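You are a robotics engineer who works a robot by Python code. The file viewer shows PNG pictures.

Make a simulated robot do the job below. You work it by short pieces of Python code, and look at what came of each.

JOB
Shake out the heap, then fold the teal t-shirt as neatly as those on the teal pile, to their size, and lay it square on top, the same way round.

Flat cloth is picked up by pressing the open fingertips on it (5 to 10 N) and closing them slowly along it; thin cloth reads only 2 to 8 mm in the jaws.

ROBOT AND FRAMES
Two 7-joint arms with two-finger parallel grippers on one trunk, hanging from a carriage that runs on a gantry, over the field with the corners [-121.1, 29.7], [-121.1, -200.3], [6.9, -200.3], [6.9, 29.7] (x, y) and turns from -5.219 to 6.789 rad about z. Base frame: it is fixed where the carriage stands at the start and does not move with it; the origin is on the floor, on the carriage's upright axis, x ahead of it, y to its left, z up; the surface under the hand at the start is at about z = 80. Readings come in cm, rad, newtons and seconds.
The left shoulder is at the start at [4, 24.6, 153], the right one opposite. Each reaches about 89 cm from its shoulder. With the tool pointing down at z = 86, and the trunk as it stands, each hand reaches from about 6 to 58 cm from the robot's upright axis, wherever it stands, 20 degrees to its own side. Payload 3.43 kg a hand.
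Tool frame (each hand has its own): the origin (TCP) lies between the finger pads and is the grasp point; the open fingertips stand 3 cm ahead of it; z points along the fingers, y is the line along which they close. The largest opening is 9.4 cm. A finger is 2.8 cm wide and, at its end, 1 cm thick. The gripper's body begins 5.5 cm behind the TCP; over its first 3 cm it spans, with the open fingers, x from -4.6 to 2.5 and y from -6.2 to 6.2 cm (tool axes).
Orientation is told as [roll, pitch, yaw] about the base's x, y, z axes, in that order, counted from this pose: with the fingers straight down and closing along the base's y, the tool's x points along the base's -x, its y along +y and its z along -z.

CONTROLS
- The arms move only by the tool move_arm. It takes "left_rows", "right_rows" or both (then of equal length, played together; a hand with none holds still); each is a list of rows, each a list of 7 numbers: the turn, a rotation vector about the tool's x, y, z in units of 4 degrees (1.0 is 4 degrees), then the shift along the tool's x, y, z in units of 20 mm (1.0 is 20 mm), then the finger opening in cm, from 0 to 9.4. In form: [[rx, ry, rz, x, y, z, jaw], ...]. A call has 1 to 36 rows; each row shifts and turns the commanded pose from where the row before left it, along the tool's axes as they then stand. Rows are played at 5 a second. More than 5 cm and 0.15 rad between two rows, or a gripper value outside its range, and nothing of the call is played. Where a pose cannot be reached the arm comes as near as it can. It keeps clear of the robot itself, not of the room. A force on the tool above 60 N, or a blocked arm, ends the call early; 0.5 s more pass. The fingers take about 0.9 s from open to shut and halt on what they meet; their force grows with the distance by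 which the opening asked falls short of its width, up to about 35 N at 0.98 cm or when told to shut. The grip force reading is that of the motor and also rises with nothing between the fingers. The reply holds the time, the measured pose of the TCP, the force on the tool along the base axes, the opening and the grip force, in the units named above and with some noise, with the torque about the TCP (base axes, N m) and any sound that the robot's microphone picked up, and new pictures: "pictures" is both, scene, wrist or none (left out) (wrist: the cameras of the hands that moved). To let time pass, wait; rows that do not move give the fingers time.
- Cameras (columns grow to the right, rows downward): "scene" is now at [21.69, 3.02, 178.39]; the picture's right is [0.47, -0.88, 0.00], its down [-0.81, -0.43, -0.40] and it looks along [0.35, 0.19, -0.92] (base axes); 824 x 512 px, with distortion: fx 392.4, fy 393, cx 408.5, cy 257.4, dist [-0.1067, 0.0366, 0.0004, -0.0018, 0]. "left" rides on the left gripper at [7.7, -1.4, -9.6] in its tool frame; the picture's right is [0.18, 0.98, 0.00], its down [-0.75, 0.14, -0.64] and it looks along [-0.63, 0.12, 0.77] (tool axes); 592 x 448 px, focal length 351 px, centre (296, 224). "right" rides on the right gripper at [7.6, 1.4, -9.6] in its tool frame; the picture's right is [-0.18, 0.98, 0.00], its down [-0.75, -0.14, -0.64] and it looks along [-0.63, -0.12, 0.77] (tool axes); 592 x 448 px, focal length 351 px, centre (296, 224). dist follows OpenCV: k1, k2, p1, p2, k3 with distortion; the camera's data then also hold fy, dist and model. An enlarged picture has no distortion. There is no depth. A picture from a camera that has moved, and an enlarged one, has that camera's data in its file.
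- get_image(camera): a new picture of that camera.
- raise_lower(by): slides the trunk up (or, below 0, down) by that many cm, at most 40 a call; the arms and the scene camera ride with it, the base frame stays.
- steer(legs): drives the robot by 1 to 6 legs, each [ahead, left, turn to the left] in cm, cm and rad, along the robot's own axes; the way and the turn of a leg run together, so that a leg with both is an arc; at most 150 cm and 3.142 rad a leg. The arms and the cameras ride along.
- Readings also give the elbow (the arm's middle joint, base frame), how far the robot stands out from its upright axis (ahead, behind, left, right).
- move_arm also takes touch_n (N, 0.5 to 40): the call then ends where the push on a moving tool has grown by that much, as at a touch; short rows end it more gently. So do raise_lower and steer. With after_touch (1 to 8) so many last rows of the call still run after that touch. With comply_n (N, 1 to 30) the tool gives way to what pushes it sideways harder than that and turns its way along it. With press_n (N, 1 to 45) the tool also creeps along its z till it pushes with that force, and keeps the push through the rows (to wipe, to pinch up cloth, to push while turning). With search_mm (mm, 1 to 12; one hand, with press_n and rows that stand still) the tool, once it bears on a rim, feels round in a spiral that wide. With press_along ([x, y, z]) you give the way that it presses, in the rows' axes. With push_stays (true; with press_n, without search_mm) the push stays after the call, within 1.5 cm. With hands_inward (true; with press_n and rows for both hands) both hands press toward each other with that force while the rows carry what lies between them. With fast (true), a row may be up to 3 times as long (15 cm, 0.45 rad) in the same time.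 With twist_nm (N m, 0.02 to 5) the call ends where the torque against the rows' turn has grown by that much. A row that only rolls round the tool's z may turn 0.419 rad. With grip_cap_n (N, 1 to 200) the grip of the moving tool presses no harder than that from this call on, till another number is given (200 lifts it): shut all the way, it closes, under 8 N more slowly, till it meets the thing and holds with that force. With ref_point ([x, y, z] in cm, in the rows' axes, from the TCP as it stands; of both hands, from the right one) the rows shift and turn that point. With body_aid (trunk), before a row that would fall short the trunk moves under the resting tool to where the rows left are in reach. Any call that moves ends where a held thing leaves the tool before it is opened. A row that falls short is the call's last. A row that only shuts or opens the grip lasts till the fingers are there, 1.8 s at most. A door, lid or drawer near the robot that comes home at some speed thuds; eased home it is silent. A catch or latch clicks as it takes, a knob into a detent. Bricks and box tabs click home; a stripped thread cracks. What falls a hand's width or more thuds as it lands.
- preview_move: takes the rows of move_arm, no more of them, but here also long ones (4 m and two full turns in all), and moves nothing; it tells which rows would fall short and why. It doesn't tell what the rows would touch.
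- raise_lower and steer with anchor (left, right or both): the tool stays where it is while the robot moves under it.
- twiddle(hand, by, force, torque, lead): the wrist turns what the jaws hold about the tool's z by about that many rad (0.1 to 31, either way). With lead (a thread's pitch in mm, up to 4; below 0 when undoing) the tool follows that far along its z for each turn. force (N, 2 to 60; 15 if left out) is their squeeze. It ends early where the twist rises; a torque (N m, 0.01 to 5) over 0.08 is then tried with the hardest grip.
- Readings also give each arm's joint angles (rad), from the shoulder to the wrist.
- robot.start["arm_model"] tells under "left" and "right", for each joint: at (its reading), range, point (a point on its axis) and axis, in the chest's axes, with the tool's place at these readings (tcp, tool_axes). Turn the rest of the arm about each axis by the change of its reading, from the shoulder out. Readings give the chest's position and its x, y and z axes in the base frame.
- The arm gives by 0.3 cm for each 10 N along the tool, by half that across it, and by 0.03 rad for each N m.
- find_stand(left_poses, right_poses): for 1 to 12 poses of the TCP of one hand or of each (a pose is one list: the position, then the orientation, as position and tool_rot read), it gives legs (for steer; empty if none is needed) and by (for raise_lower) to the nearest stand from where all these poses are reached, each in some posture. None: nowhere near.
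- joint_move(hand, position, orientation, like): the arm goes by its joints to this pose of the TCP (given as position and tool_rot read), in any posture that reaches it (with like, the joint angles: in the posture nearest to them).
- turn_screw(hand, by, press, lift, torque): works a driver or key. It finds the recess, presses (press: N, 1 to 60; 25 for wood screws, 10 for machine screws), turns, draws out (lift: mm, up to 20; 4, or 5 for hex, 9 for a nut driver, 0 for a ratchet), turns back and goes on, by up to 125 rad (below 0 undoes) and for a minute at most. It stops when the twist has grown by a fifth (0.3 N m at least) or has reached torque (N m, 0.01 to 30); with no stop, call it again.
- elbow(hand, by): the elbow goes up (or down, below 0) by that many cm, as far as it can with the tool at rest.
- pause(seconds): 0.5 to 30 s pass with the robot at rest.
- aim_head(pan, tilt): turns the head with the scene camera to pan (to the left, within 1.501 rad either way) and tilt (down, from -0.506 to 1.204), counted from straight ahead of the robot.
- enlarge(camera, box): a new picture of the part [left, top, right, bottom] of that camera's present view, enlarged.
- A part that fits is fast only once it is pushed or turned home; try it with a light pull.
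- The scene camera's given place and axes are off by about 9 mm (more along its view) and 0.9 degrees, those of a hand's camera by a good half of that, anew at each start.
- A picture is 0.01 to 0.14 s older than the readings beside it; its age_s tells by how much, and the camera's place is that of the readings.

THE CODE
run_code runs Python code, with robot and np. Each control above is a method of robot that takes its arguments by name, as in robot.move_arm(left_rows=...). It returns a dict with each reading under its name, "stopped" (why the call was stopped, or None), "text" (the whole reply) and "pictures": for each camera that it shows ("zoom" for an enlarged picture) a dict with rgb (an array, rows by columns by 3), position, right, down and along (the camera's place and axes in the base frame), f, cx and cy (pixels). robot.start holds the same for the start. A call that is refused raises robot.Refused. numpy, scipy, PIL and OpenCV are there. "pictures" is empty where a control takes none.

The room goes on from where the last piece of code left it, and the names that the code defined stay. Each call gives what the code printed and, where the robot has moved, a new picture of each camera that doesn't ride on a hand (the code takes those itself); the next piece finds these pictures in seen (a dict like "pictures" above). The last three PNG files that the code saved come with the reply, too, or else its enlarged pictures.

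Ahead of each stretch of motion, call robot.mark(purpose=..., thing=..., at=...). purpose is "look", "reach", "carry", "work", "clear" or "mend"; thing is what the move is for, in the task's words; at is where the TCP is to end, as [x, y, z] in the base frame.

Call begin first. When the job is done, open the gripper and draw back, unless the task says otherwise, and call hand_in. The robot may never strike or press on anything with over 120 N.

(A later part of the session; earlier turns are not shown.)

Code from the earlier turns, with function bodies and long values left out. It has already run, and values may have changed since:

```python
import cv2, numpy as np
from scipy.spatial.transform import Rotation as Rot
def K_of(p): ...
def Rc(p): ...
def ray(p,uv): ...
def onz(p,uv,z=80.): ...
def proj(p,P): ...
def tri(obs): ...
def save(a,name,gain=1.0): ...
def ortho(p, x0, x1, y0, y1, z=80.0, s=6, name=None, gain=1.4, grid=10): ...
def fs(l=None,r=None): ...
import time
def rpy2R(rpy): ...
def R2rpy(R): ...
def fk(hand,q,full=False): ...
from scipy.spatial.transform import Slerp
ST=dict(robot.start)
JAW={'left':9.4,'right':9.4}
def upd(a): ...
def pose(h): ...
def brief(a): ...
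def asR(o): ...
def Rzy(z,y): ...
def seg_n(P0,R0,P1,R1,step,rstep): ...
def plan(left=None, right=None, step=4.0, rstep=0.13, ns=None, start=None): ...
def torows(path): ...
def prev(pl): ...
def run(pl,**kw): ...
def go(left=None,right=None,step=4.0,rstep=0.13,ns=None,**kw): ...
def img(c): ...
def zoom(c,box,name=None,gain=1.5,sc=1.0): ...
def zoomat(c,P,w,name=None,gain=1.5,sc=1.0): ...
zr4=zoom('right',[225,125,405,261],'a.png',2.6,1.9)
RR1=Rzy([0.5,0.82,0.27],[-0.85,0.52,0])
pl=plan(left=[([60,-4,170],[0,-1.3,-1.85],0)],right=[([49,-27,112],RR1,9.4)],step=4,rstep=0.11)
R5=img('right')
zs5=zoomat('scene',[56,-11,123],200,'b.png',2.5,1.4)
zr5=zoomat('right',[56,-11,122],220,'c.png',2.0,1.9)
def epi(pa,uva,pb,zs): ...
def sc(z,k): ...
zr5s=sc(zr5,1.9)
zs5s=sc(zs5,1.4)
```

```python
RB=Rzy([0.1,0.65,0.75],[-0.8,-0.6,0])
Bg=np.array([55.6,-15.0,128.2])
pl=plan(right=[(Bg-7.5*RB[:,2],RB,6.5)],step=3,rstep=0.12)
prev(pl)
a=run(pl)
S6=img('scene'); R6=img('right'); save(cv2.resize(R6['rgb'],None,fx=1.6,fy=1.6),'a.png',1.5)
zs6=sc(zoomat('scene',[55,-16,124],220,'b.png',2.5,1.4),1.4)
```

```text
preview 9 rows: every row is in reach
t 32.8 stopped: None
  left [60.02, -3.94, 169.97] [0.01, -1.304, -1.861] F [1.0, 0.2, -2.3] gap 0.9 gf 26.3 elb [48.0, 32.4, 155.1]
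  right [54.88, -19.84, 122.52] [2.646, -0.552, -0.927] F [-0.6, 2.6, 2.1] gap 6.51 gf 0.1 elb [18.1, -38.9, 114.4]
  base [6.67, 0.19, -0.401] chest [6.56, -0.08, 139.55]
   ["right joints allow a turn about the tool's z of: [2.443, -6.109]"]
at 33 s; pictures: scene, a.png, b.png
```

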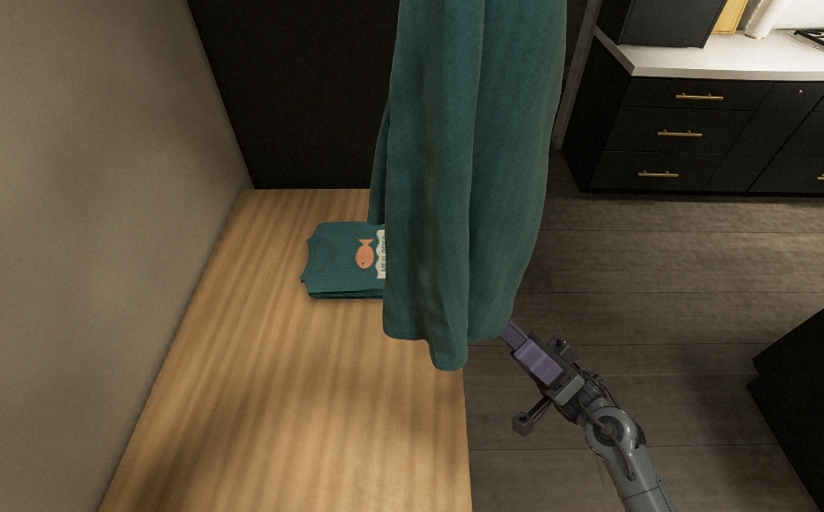

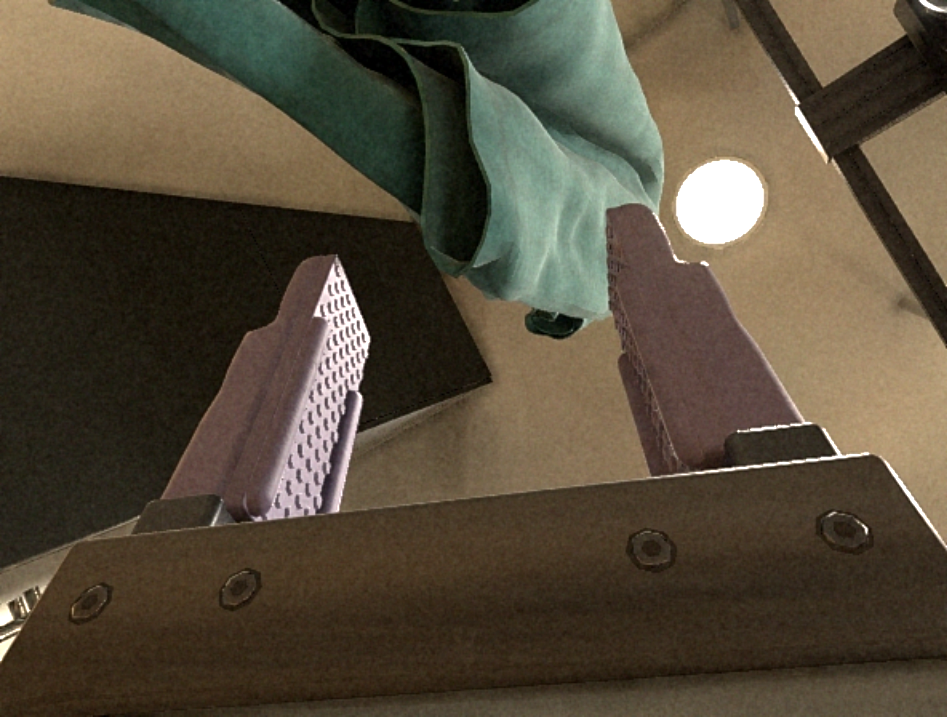

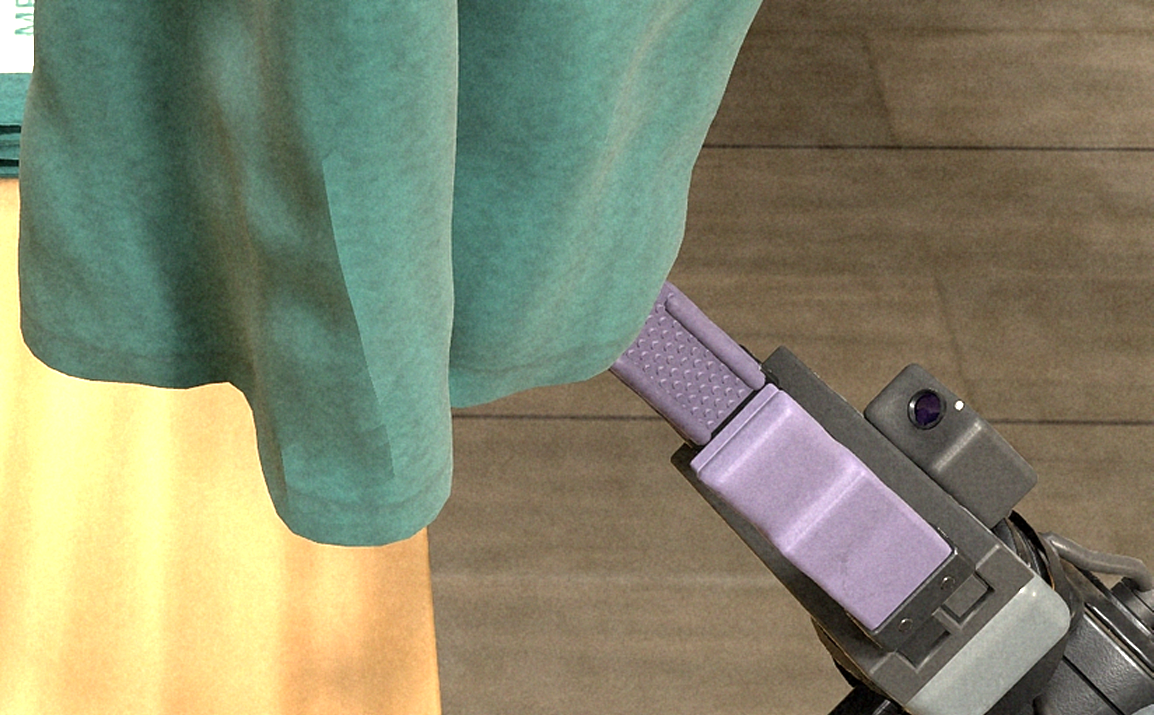

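```python
B,e=tri([(zr5s,[428,828]),(R6,[458/1.6,276/1.6])]); Kk,e2=tri([(zr5s,[724,668]),(R6,[463/1.6,45/1.6])])
P,R=pose('right'); print(B,e,R.T@(B-P)); print(Kk,e2,R.T@(Kk-P)); print('up in tool',R.T@[0,0,1])
print(proj(R6,[P+R@[x,y,3] for x in(1.4,-1.4) for y in (-3.25,3.25)])*1.6)
print(proj(zs6,[P+R@[x,y,3] for x in(1.4,-1.4) for y in (-3.25,3.25)]))
```

```text
[ 55.88 -17.36 125.22] [0.06, 0.06] [-0.24 -0.58  3.75]
[ 52.61 -12.53 125.11] [0.02, 0.02] [4.78 0.59 6.49]
up in tool [-0.52  0.4   0.75]
[[338.66 254.8 ]
 [598.19 209.51]
 [371.97 340.62]
 [603.   304.9 ]]
[[540.32 297.7 ]
 [676.62 447.09]
 [616.62 220.88]
 [762.95 361.42]]
at 33 s; pictures: none, as the robot has not moved
```

```python
a=go(right=[(P+R@[0.2,0.2,4.3],None,6.0),(None,None,0),(None,None,0)],ns=[3,4,1])
R7=img('right'); save(cv2.resize(R7['rgb'],None,fx=1.6,fy=1.6),'a.png',1.5)
zs7=sc(zoomat('scene',[55,-16,124],220,'b.png',2.5,1.4),1.4)
```

```text
t 40.8 stopped: None
  left [60.02, -3.93, 169.98] [0.012, -1.304, -1.861] F [1.1, 0.2, -2.3] gap 0.9 gf 26.4 elb [48.0, 32.4, 155.1]
  right [55.02, -16.96, 125.76] [2.648, -0.553, -0.925] F [-0.9, 0.5, 3.0] gap 0.74 gf 5.7 elb [18.4, -38.1, 114.0]
  base [6.67, 0.19, -0.401] chest [6.57, -0.07, 139.55]
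   ["right joints allow a turn about the tool's z of: [2.269, -5.934]"]
at 41 s; pictures: scene, a.png, b.png
```

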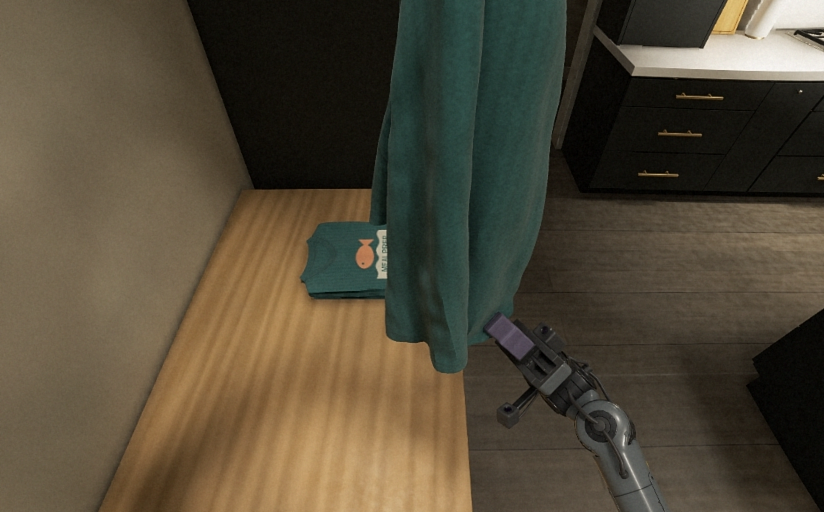

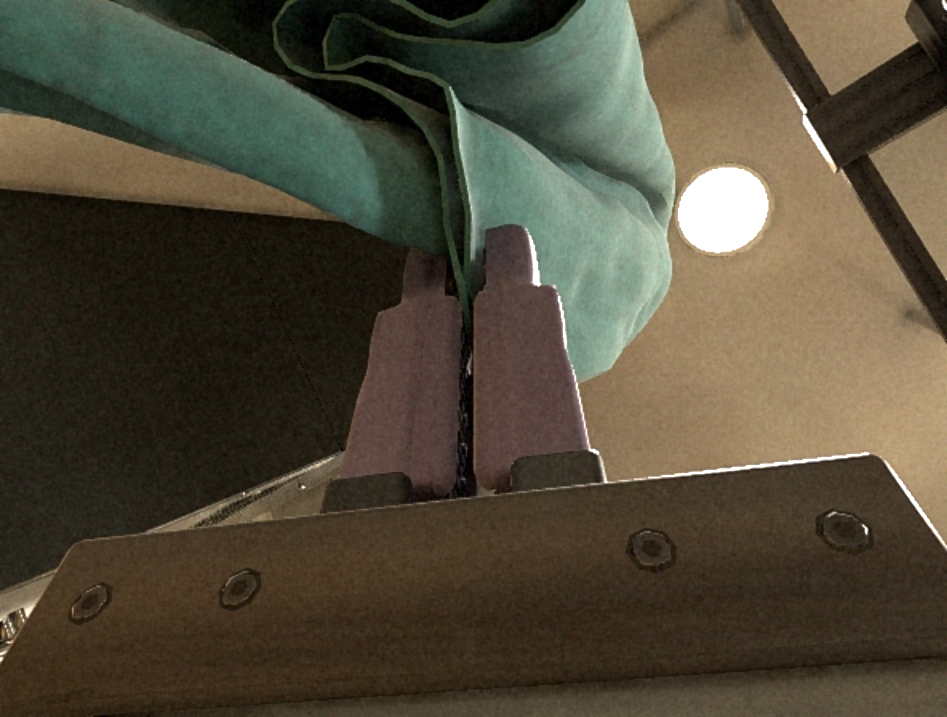

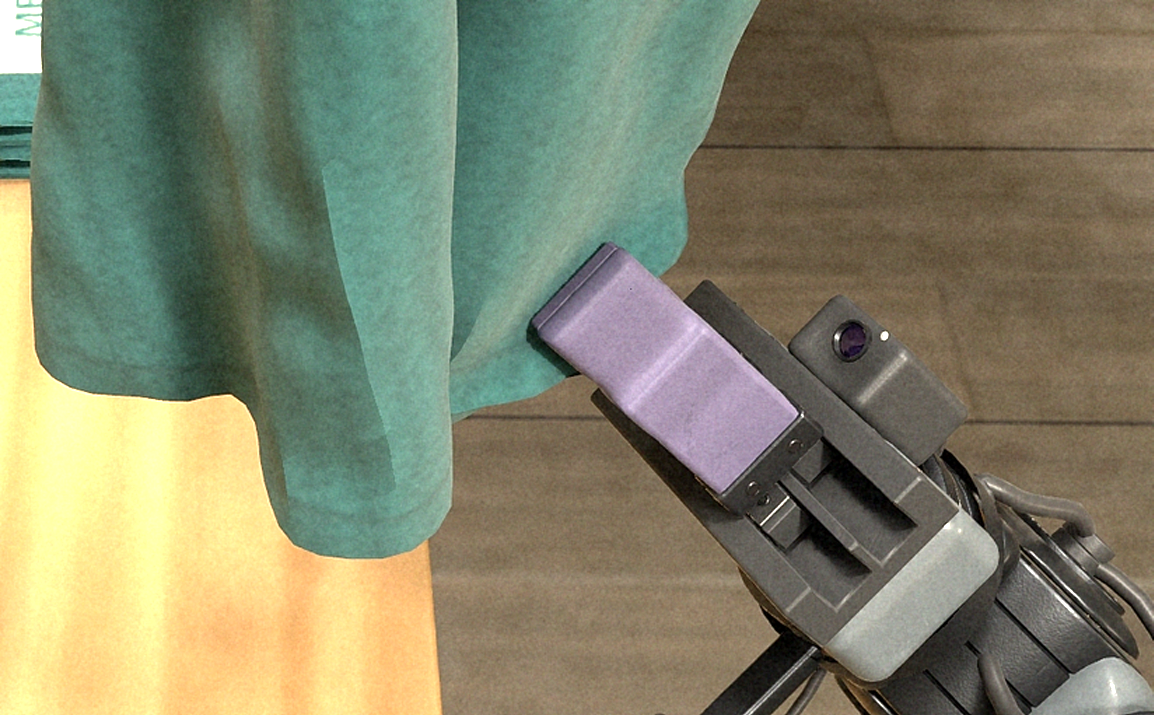

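```python
RRh=Rzy([0.75,0.6,-0.3],[0.23,0.19,0.96])
RRm=Slerp([0,1],Rot.from_matrix([pose('right')[1],RRh]))(0.55).as_matrix()
pl=plan(left=[([60,9,160],[0,-1.3,-1.55],0),([57,11,144],[0,-1.25,-1.2],0)],right=[([58,-25,148],RRm,0),([62,-12,174],RRh,0)],step=4,rstep=0.12)
prev(pl)
robot.mark(purpose='work',thing='teal t-shirt (hang it from a hem corner)',at=[62,-12,174])
a=run(pl)
```

```text
preview 15 rows: every row is in reach
t 44.2 stopped: stopped in row 15 (left hand): the arm was blocked (forearm on something outside); the commanded pose is now the measured one
  left [57.54, 10.55, 147.29] [-0.003, -1.265, -1.271] F [1.3, -0.8, -0.4] gap 0.9 gf 25.8 elb [31.2, 53.1, 140.9]
  right [61.15, -14.52, 169.08] [1.388, -0.047, -0.862] F [-0.2, 0.9, -0.8] gap 0.71 gf 5.1 elb [30.1, -38.4, 148.7]
  base [6.65, 0.19, -0.401] chest [6.53, -0.1, 139.6]
   ["left joints allow a turn about the tool's z of: [4.712, -1.222]", "right joints allow a turn about the tool's z of: [0.0, -6.283]", 'the left forearm leant on something, up to 17 N', 'stops so far: 1', 'stopped in row 15 (left hand): the arm was blocked (forearm on something outside); the commanded pose is now the measured one']
at 44 s; pictures: scene
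```

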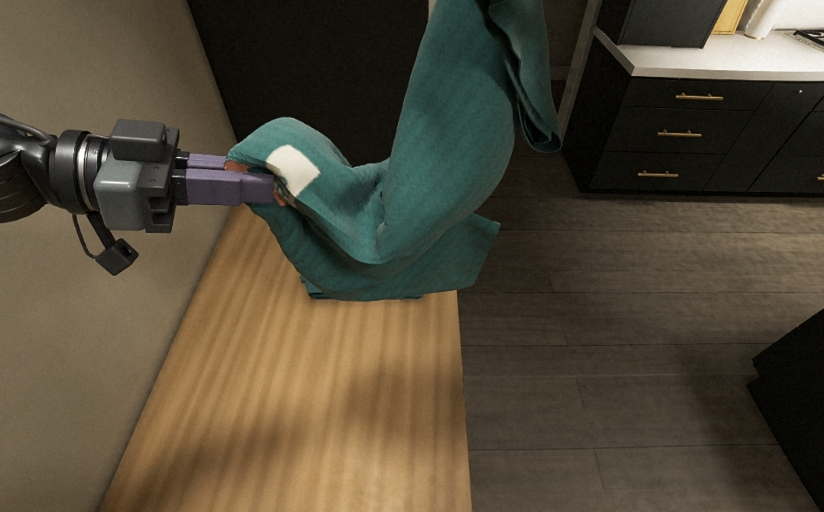

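```python
def leg(dx,dy,dth=0):
    # one leg that ends at the world offset dx,dy (arc taken into account)
    th=ST['robot x, y, heading'][2]+dth/2; k=1.0 if abs(dth)<1e-6 else (dth/2)/np.sin(dth/2)
    c,s=np.cos(th),np.sin(th)
    return [float(k*(c*dx+s*dy)),float(k*(-s*dx+c*dy)),float(dth)]
robot.mark(purpose='mend',thing='left elbow off the wall',at=[57.5,1.5,147])
a=brief(robot.steer(legs=[leg(0,-9)]))
print(ST['left_joint angles'],ST['right_joint angles'])
R8=img('right'); save(cv2.resize(R8['rgb'],None,fx=1.6,fy=1.6),'a.png',1.5)
```

```text
t 46.3 stopped: None
  left [57.54, 1.73, 147.23] [-0.002, -1.265, -1.272] F [0.0, -1.0, -1.8] gap 0.9 gf 25.6 elb [31.1, 44.2, 140.9]
  right [61.26, -23.49, 168.91] [1.388, -0.045, -0.86] F [-0.8, -0.5, -1.2] gap 0.71 gf 4.5 elb [30.1, -47.4, 148.5]
  base [6.61, -8.88, -0.402] chest [6.55, -8.96, 139.6]
   ['the left forearm leant on something, up to 6 N', 'stops so far: 1']
[1.653, 1.717, -1.073, 2.243, -0.653, 0.494, 1.796] [1.752, 0.082, -0.449, 1.216, -1.293, -0.255, 2.995]
at 47 s; pictures: scene, a.png
```

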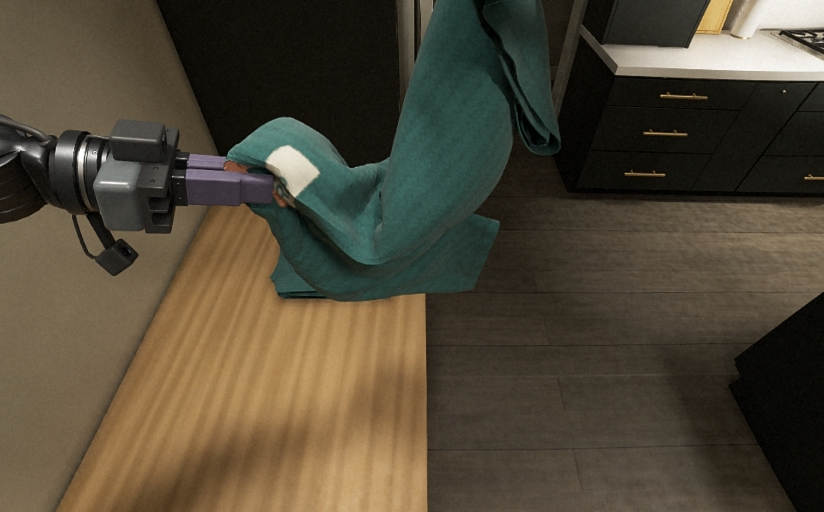

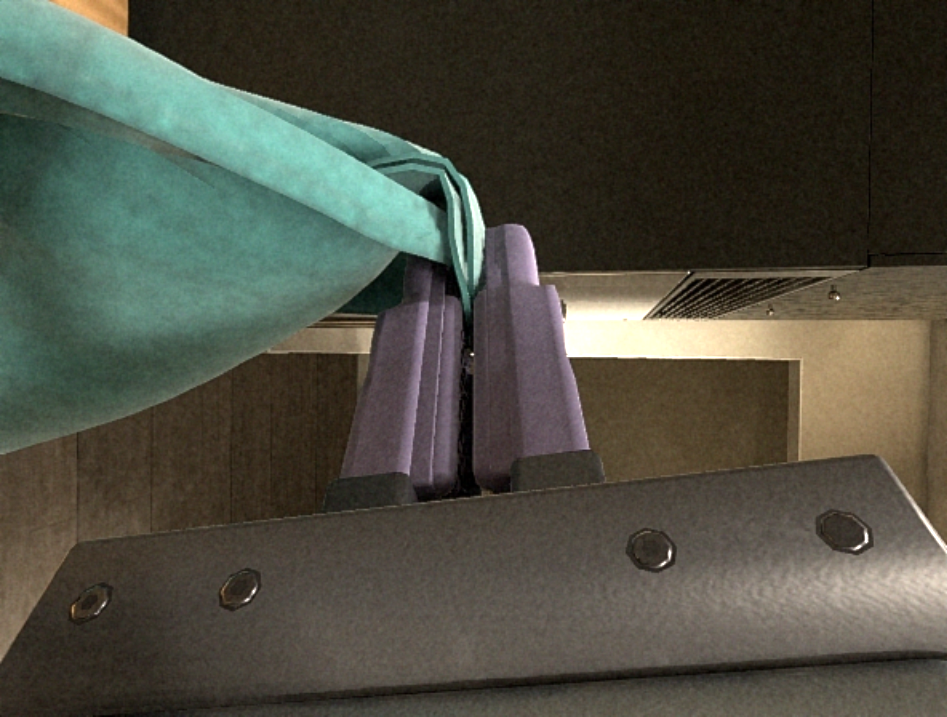

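```python
zoom('right',[170,60,350,196],'a.png',1.4,1.8)
L8=img('left'); save(cv2.resize(L8['rgb'],None,fx=1.6,fy=1.6),'b.png',1.5)
zoom('scene',[370,0,640,170],'c.png',2.3,1.4)
print(proj(L8,pose('right')[0])*1.6)
```

```text
[[357.3  480.19]]
at 49 s; pictures: a.png, b.png, c.png
```

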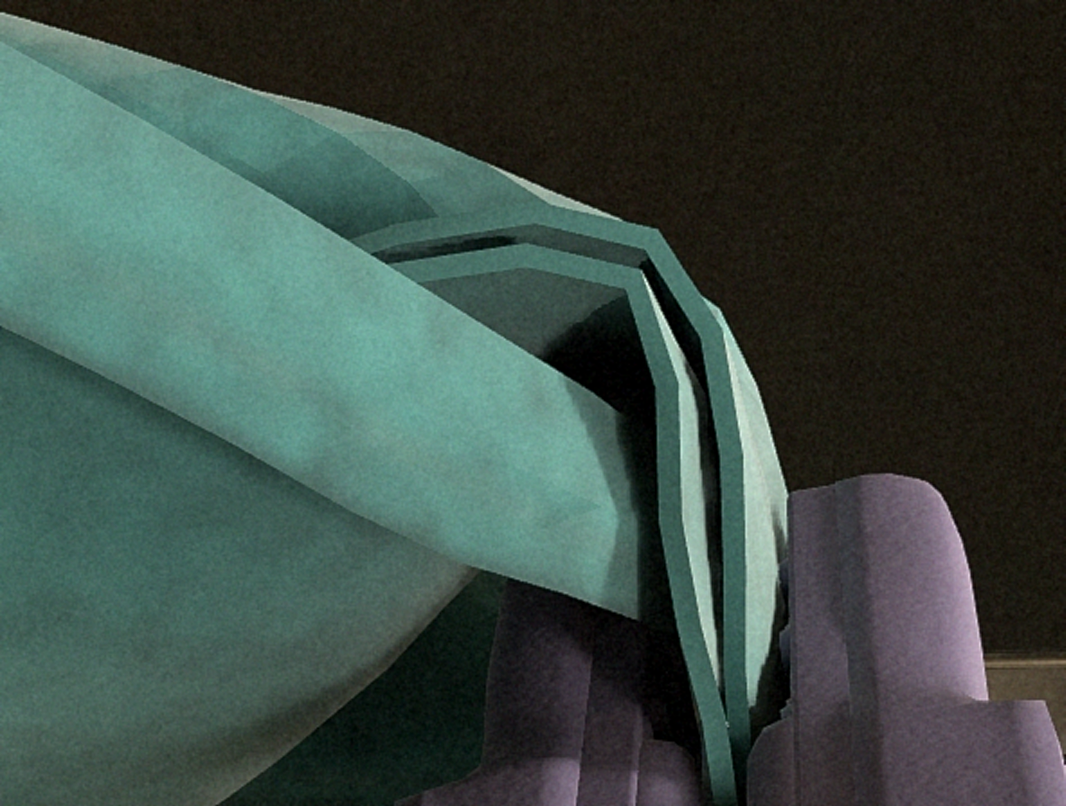

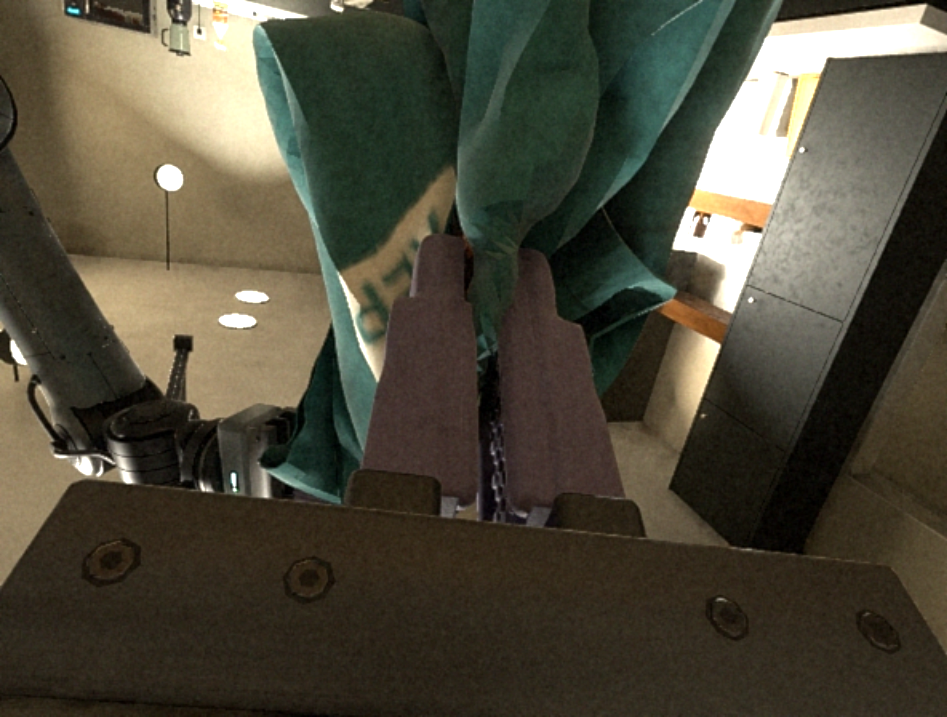

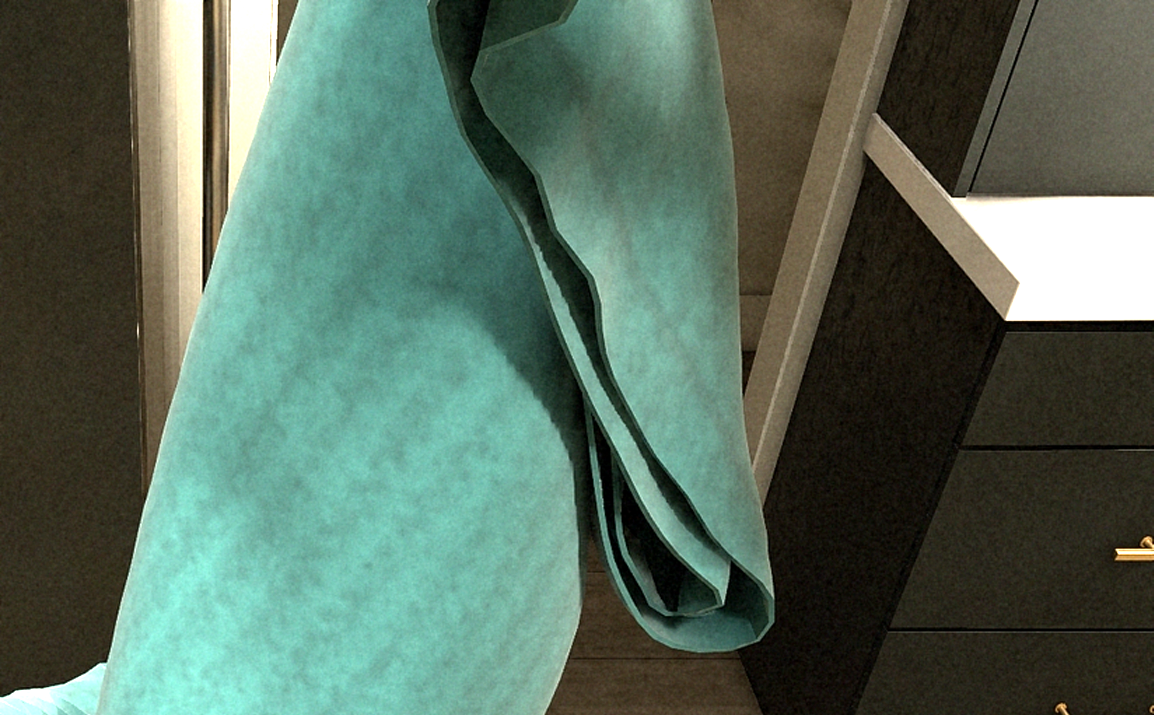

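```python
P,R=pose('right'); PL,RL=pose('left')
RRh=Rzy([0.68,0.58,-0.45],[0.45,0.15,0.88])
print(Rot.from_matrix(R.T@RRh).as_rotvec())
pl=plan(left=[([58,3,141],None,0),(None,None,6),([50,10,136],[0,-1.3,-0.85],7)],right=[([60,-13,171],RRh,0),(None,None,0),(None,None,0)],ns=[4,4,5])
prev(pl)
robot.mark(purpose='work',thing='teal t-shirt (hang it from a hem corner)',at=[60,-13,171])
a=run(pl)
R9=img('right'); save(cv2.resize(R9['rgb'],None,fx=1.6,fy=1.6),'a.png',1.5)
L9=img('left'); save(cv2.resize(L9['rgb'],None,fx=1.6,fy=1.6),'b.png',1.5)
```

```text
[ 0.28 -0.02  0.22]
preview 13 rows: left hand would fall short: row 11, 12, 13 (row 11: joint 4 at its end (1 is at the shoulder); short by 1.2 cm and 0.052 rad; the last pose is in reach with the trunk moved by -15.0 cm; with body_aid the robot looks for a place from which the rows are in reach)
right hand would fall short: row 2, 3, 4 (row 2: joint 5, 7 at its end (1 is at the shoulder); short by 1.8 cm and 0.07 rad; another posture of the arm reaches the last pose; with body_aid the robot looks for a place from which the rows are in reach)
t 49.8 stopped: None
  left [57.76, 2.32, 144.14] [-0.002, -1.265, -1.272] F [-0.8, 0.2, -0.9] gap 0.9 gf 26.0 elb [29.4, 44.7, 140.7]
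  right [61.02, -20.04, 169.69] [1.293, 0.021, -0.881] F [-1.9, -0.7, 0.3] gap 0.71 gf 4.1 elb [31.5, -41.8, 150.9]
  base [6.61, -8.93, -0.402] chest [6.56, -8.99, 139.62]
   ['right hand out of reach, approached as far as the arm can: row 2 (row 2: joint 5, 7 at its end (1 is at the shoulder); short by 1.8 cm and 0.07 rad)', "left joints allow a turn about the tool's z of: [4.712, -1.222]", "right joints allow a turn about the tool's z of: [0.0, -6.283]", 'stops so far: 1']
at 51 s; pictures: scene, a.png, b.png
```

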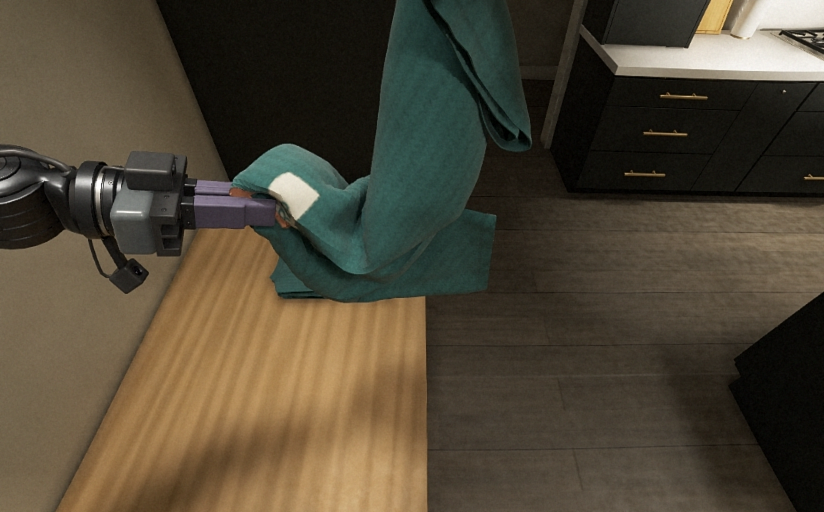

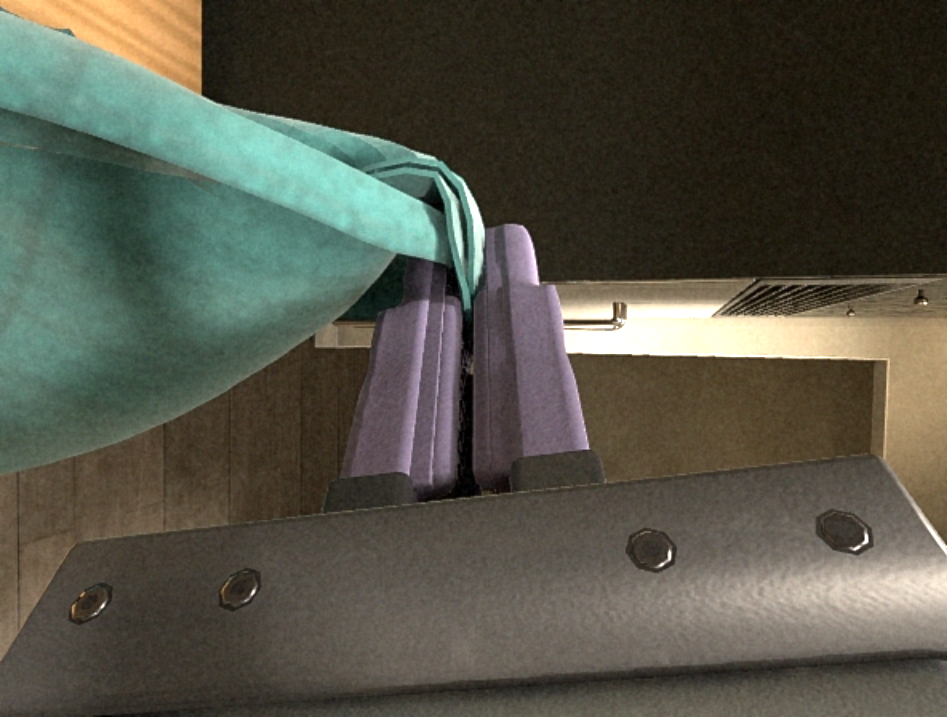

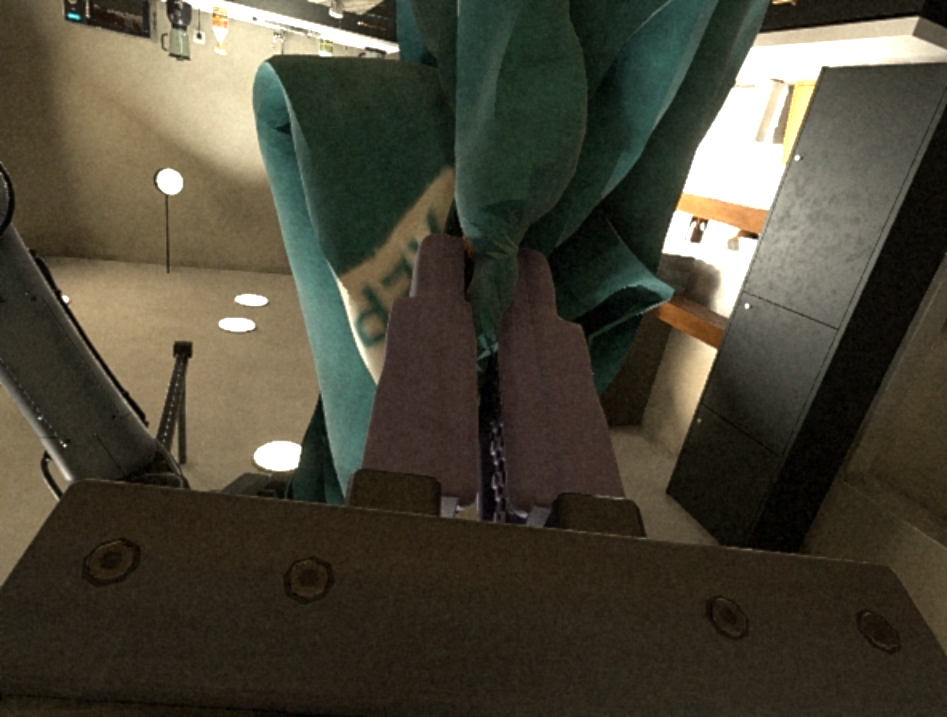

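```python
JAW['left']=0; JAW['right']=0
LOG=[]
def ok(pl):
    a=robot.preview_move(**{h+'_rows':torows(p)[:36] for h,p in pl.items()})
    print('preview',len(next(iter(pl.values())))-1,'rows:',a['text']); return a['text'].startswith('every row is in reach')
def run(pl,**kw):
    rows={h:torows(p) for h,p in pl.items()}; n=len(next(iter(rows.values())))
    for i in range(0,n,36):
        b=dict(ST)
        a=robot.move_arm(**{h+'_rows':r_[i:i+36] for h,r_ in rows.items()},**kw); upd(a); LOG.append((b,{h:p[i:i+37] for h,p in pl.items()},dict(ST)))
        bad=a['stopped'] or 'out of reach' in a['text']
        for h in rows:
            if not bad: JAW[h]=rows[h][min(i+35,n-1)][6]
            else: JAW[h]=0 if a[h+'_finger_gap']<1.5 and JAW[h]==0 else a[h+'_finger_gap']
        if bad: break
    brief(a); print('  q',a['left_joint angles'],a['right_joint angles'])
    return a
P,R=pose('right'); PL,RL=pose('left')
RRh=Rzy([0.85,0.4,-0.35],[-0.25,0.85,0.45])
print(Rot.from_matrix(R.T@RRh).as_rotvec())
pl=plan(left=[([58,3,141],None,0),(None,None,6),([57,13,138],[0,-1.3,-1.15],7)],right=[([61,-13,172],RRh,0),(None,None,0),(None,None,0)],ns=[9,4,4])
if ok(pl):
    a=run(pl)
    R9=img('right'); save(cv2.resize(R9['rgb'],None,fx=1.6,fy=1.6),'a.png',1.5)
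    L9=img('left'); save(cv2.resize(L9['rgb'],None,fx=1.6,fy=1.6),'b.png',1.5)
```

```text
[ 0.2  -0.18 -1.01]
preview 17 rows: every row is in reach
t 57.0 stopped: None
  left [57.02, 13.02, 137.95] [-0.005, -1.297, -1.147] F [2.5, -0.5, 0.2] gap 7.04 gf 0.1 elb [17.8, 46.0, 140.3]
  right [61.02, -13.0, 172.0] [0.904, -0.97, -0.552] F [-0.1, -0.3, -2.4] gap 0.62 gf 34.5 elb [27.4, -38.5, 159.7]
  base [6.62, -8.93, -0.402] chest [6.57, -9.0, 139.52]
   ["left joints allow a turn about the tool's z of: [4.712, -1.396]", "right joints allow a turn about the tool's z of: [0.873, -6.283]", 'stops so far: 1']
  q [1.564, 2.128, -1.361, 2.285, -0.393, 0.613, 1.545] [2.149, -0.103, -0.778, 0.948, -1.309, -0.319, 2.321]
at 59 s; pictures: scene, a.png, b.png
```

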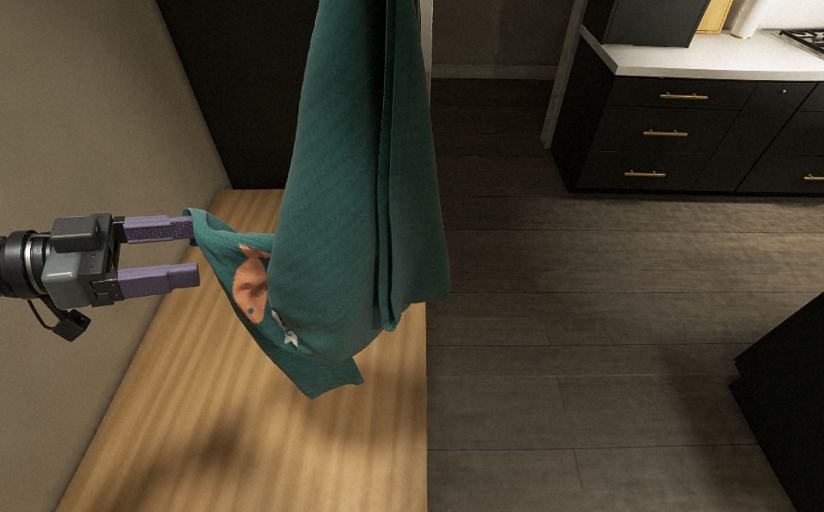

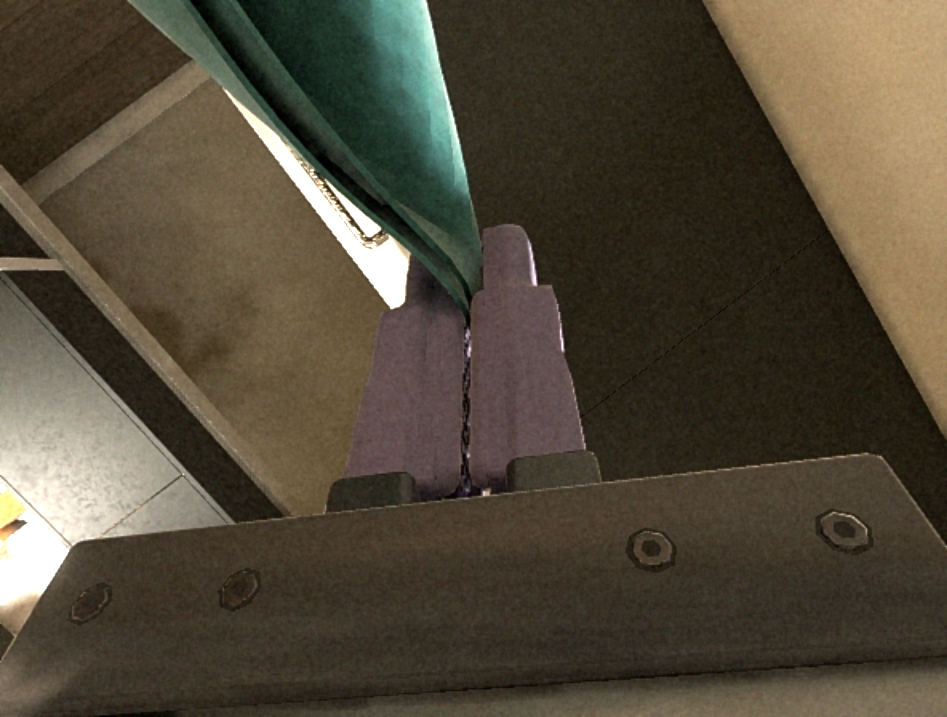

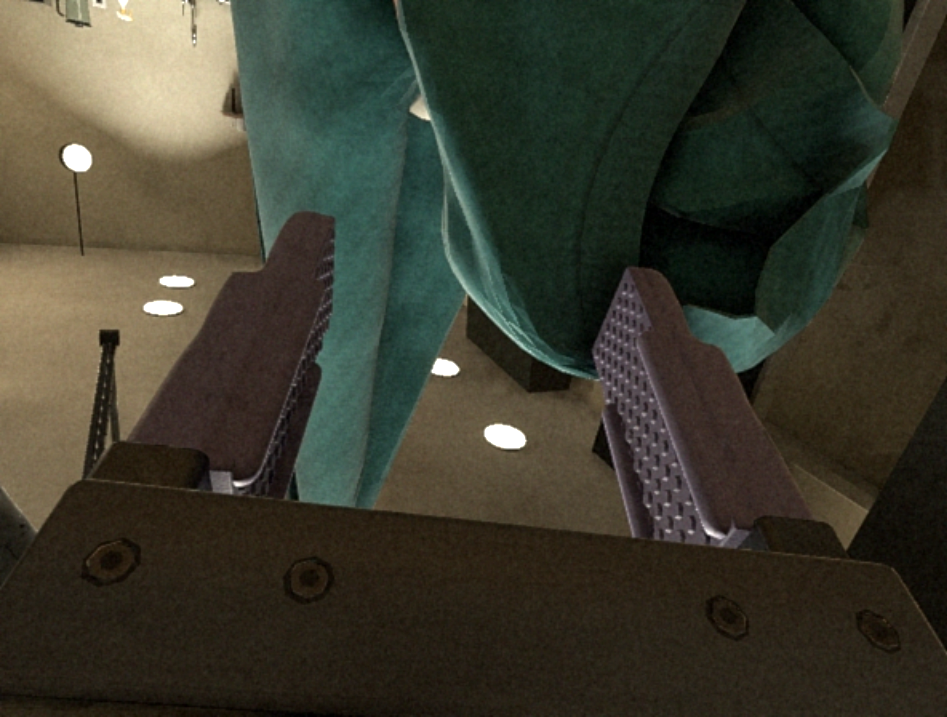

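```python
pl=plan(left=[([56,11,129],[0,-0.5,-1.05],7)],rstep=0.13)
if ok(pl):
    robot.mark(purpose='clear',thing='collar of the teal t-shirt',at=[56,11,129])
    a=run(pl)
    S10=img('scene')
    L10=img('left'); save(cv2.resize(L10['rgb'],None,fx=1.6,fy=1.6),'b.png',1.5)
    z10=sc(zoom('scene',[290,210,530,420],'a.png',2.5,1.6),1.6)
```

```text
preview 7 rows: every row is in reach
t 63.8 stopped: None
  left [55.97, 11.09, 129.05] [0.007, -0.504, -1.049] F [1.8, -0.3, -0.7] gap 7.04 gf 0.1 elb [32.7, 43.5, 142.2]
  right [60.99, -12.96, 171.96] [0.902, -0.969, -0.55] F [0.9, 0.5, -3.1] gap 0.62 gf 34.5 elb [27.4, -38.5, 159.7]
  base [6.61, -8.93, -0.402] chest [6.53, -8.97, 139.52]
   ["left joints allow a turn about the tool's z of: [4.712, -1.222]", 'stops so far: 1']
  q [1.218, 1.677, -0.749, 2.306, -1.374, 0.316, 1.688] [2.149, -0.103, -0.778, 0.948, -1.309, -0.319, 2.321]
at 66 s; pictures: scene, b.png, a.png
```

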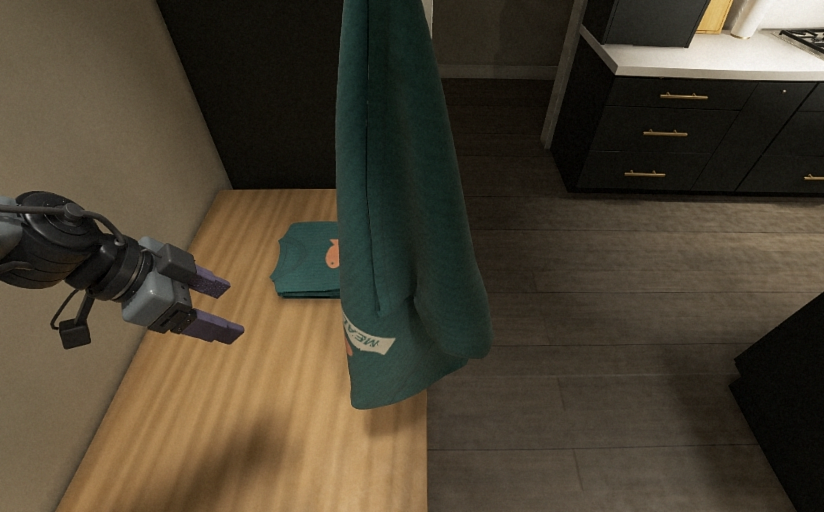

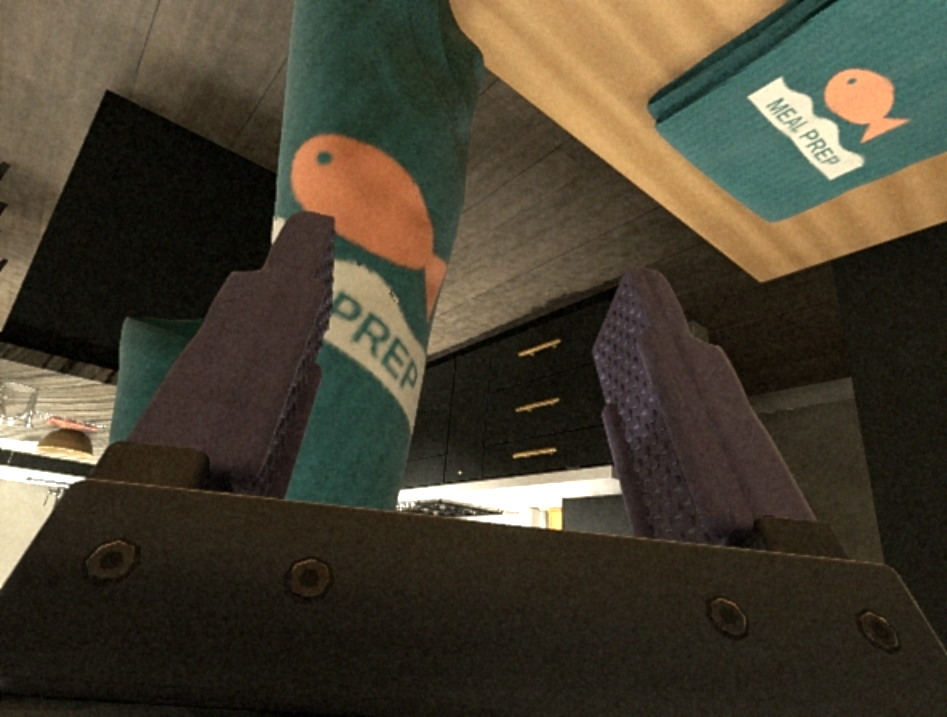

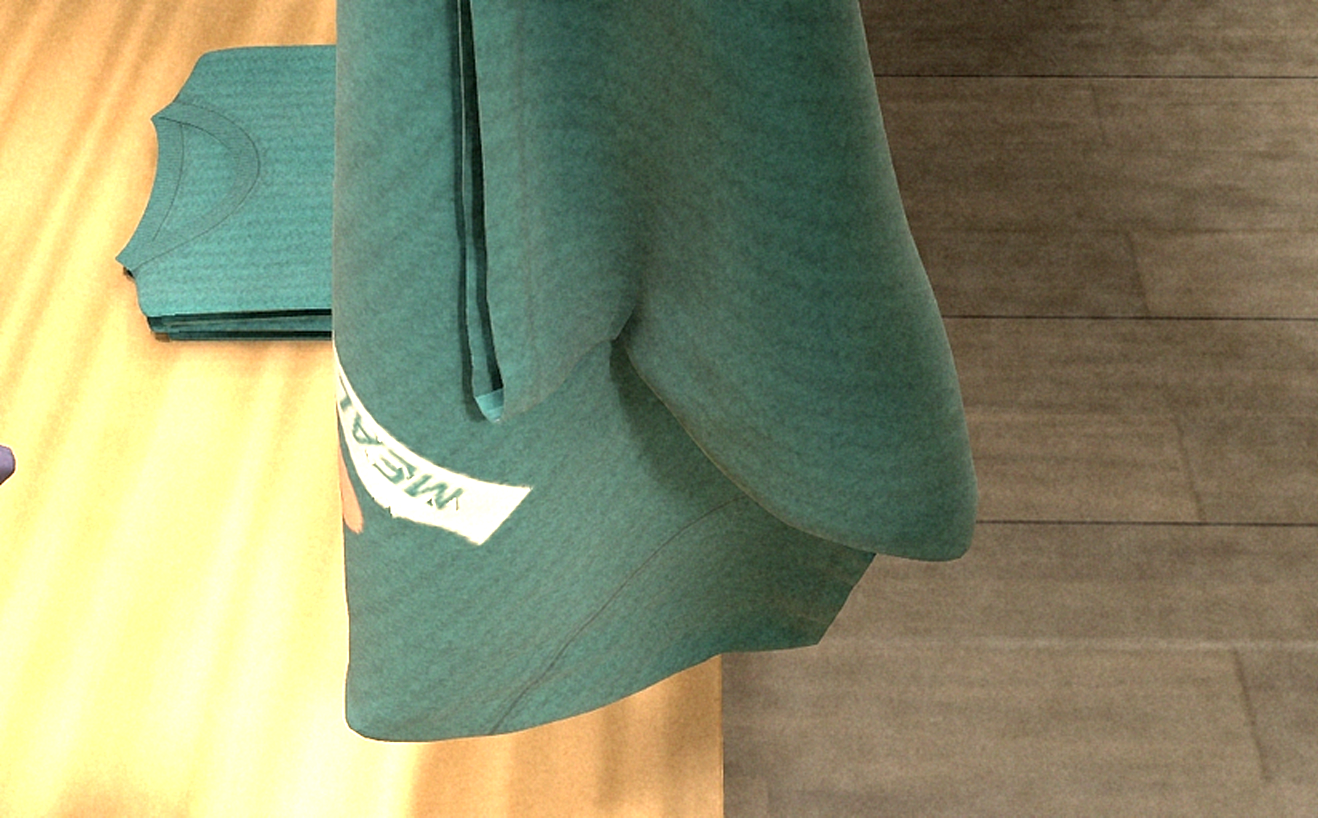

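```python
for z in (118,121,124,127): print(onz(z10,[[490,415]],z))
RA=Rzy([0.55,-0.8,0.15],[0.82,0.56,0])
pl=plan(left=[([48,1,118],RA,6)],rstep=0.13)
if ok(pl):
    robot.mark(purpose='reach',thing='second hem corner of the teal t-shirt',at=[55,-13,124])
    a=run(pl)
    S11=img('scene')
    L11=img('left'); save(cv2.resize(L11['rgb'],None,fx=1.6,fy=1.6),'b.png',1.5)
    z11=sc(zoom('scene',[320,260,460,347],'a.png',2.5,1.4),1.4)
```

```text
[[ 60.54  -8.37 118.  ]]
[[ 58.68  -8.78 121.  ]]
[[ 56.81  -9.2  124.  ]]
[[ 54.95  -9.61 127.  ]]
preview 10 rows: left hand would fall short: row 4, 5, 6, 7, 8, 9, 10 (row 4: joint 4 at its end (1 is at the shoulder); short by 1.7 cm and 0.122 rad; another posture of the arm reaches the last pose; with body_aid the robot looks for a place from which the rows are in reach)
at 69 s; pictures: scene
```

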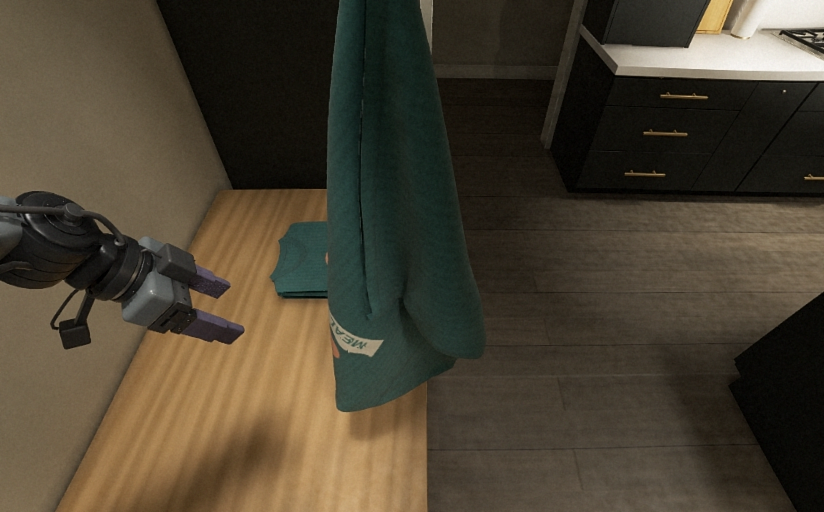

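```python
pl=plan(left=[([56,0,115],RA,6)],right=[([68,-16,168],None,0)],ns=[10])
if ok(pl):
    robot.mark(purpose='reach',thing='second hem corner of the teal t-shirt',at=[63,-12,120])
    a=run(pl)
    time.sleep(2)
    S11=img('scene')
    L11=img('left'); save(cv2.resize(L11['rgb'],None,fx=1.6,fy=1.6),'b.png',1.5)
    z11=sc(zoomat('scene',[64,-12,120],160,'a.png',2.5,1.4),1.4)
```

```text
preview 10 rows: every row is in reach
t 75.1 stopped: None
  left [56.0, -0.1, 115.01] [-3.119, -1.417, 2.147] F [0.3, -1.3, -1.7] gap 6.04 gf 0.0 elb [38.7, 39.7, 133.2]
  right [67.98, -15.99, 167.95] [0.902, -0.969, -0.55] F [-1.5, -0.9, -0.3] gap 0.59 gf 35.1 elb [29.1, -38.6, 157.1]
  base [6.61, -8.93, -0.402] chest [6.55, -8.98, 139.51]
   ["left joints allow a turn about the tool's z of: [4.014, -1.92]", "right joints allow a turn about the tool's z of: [1.396, -6.283]", 'stops so far: 1']
  q [0.976, 1.388, -2.107, 2.149, 1.073, 0.188, 0.976] [2.065, -0.119, -0.84, 0.803, -1.164, -0.276, 2.124]
at 79 s; pictures: scene, b.png, a.png
```

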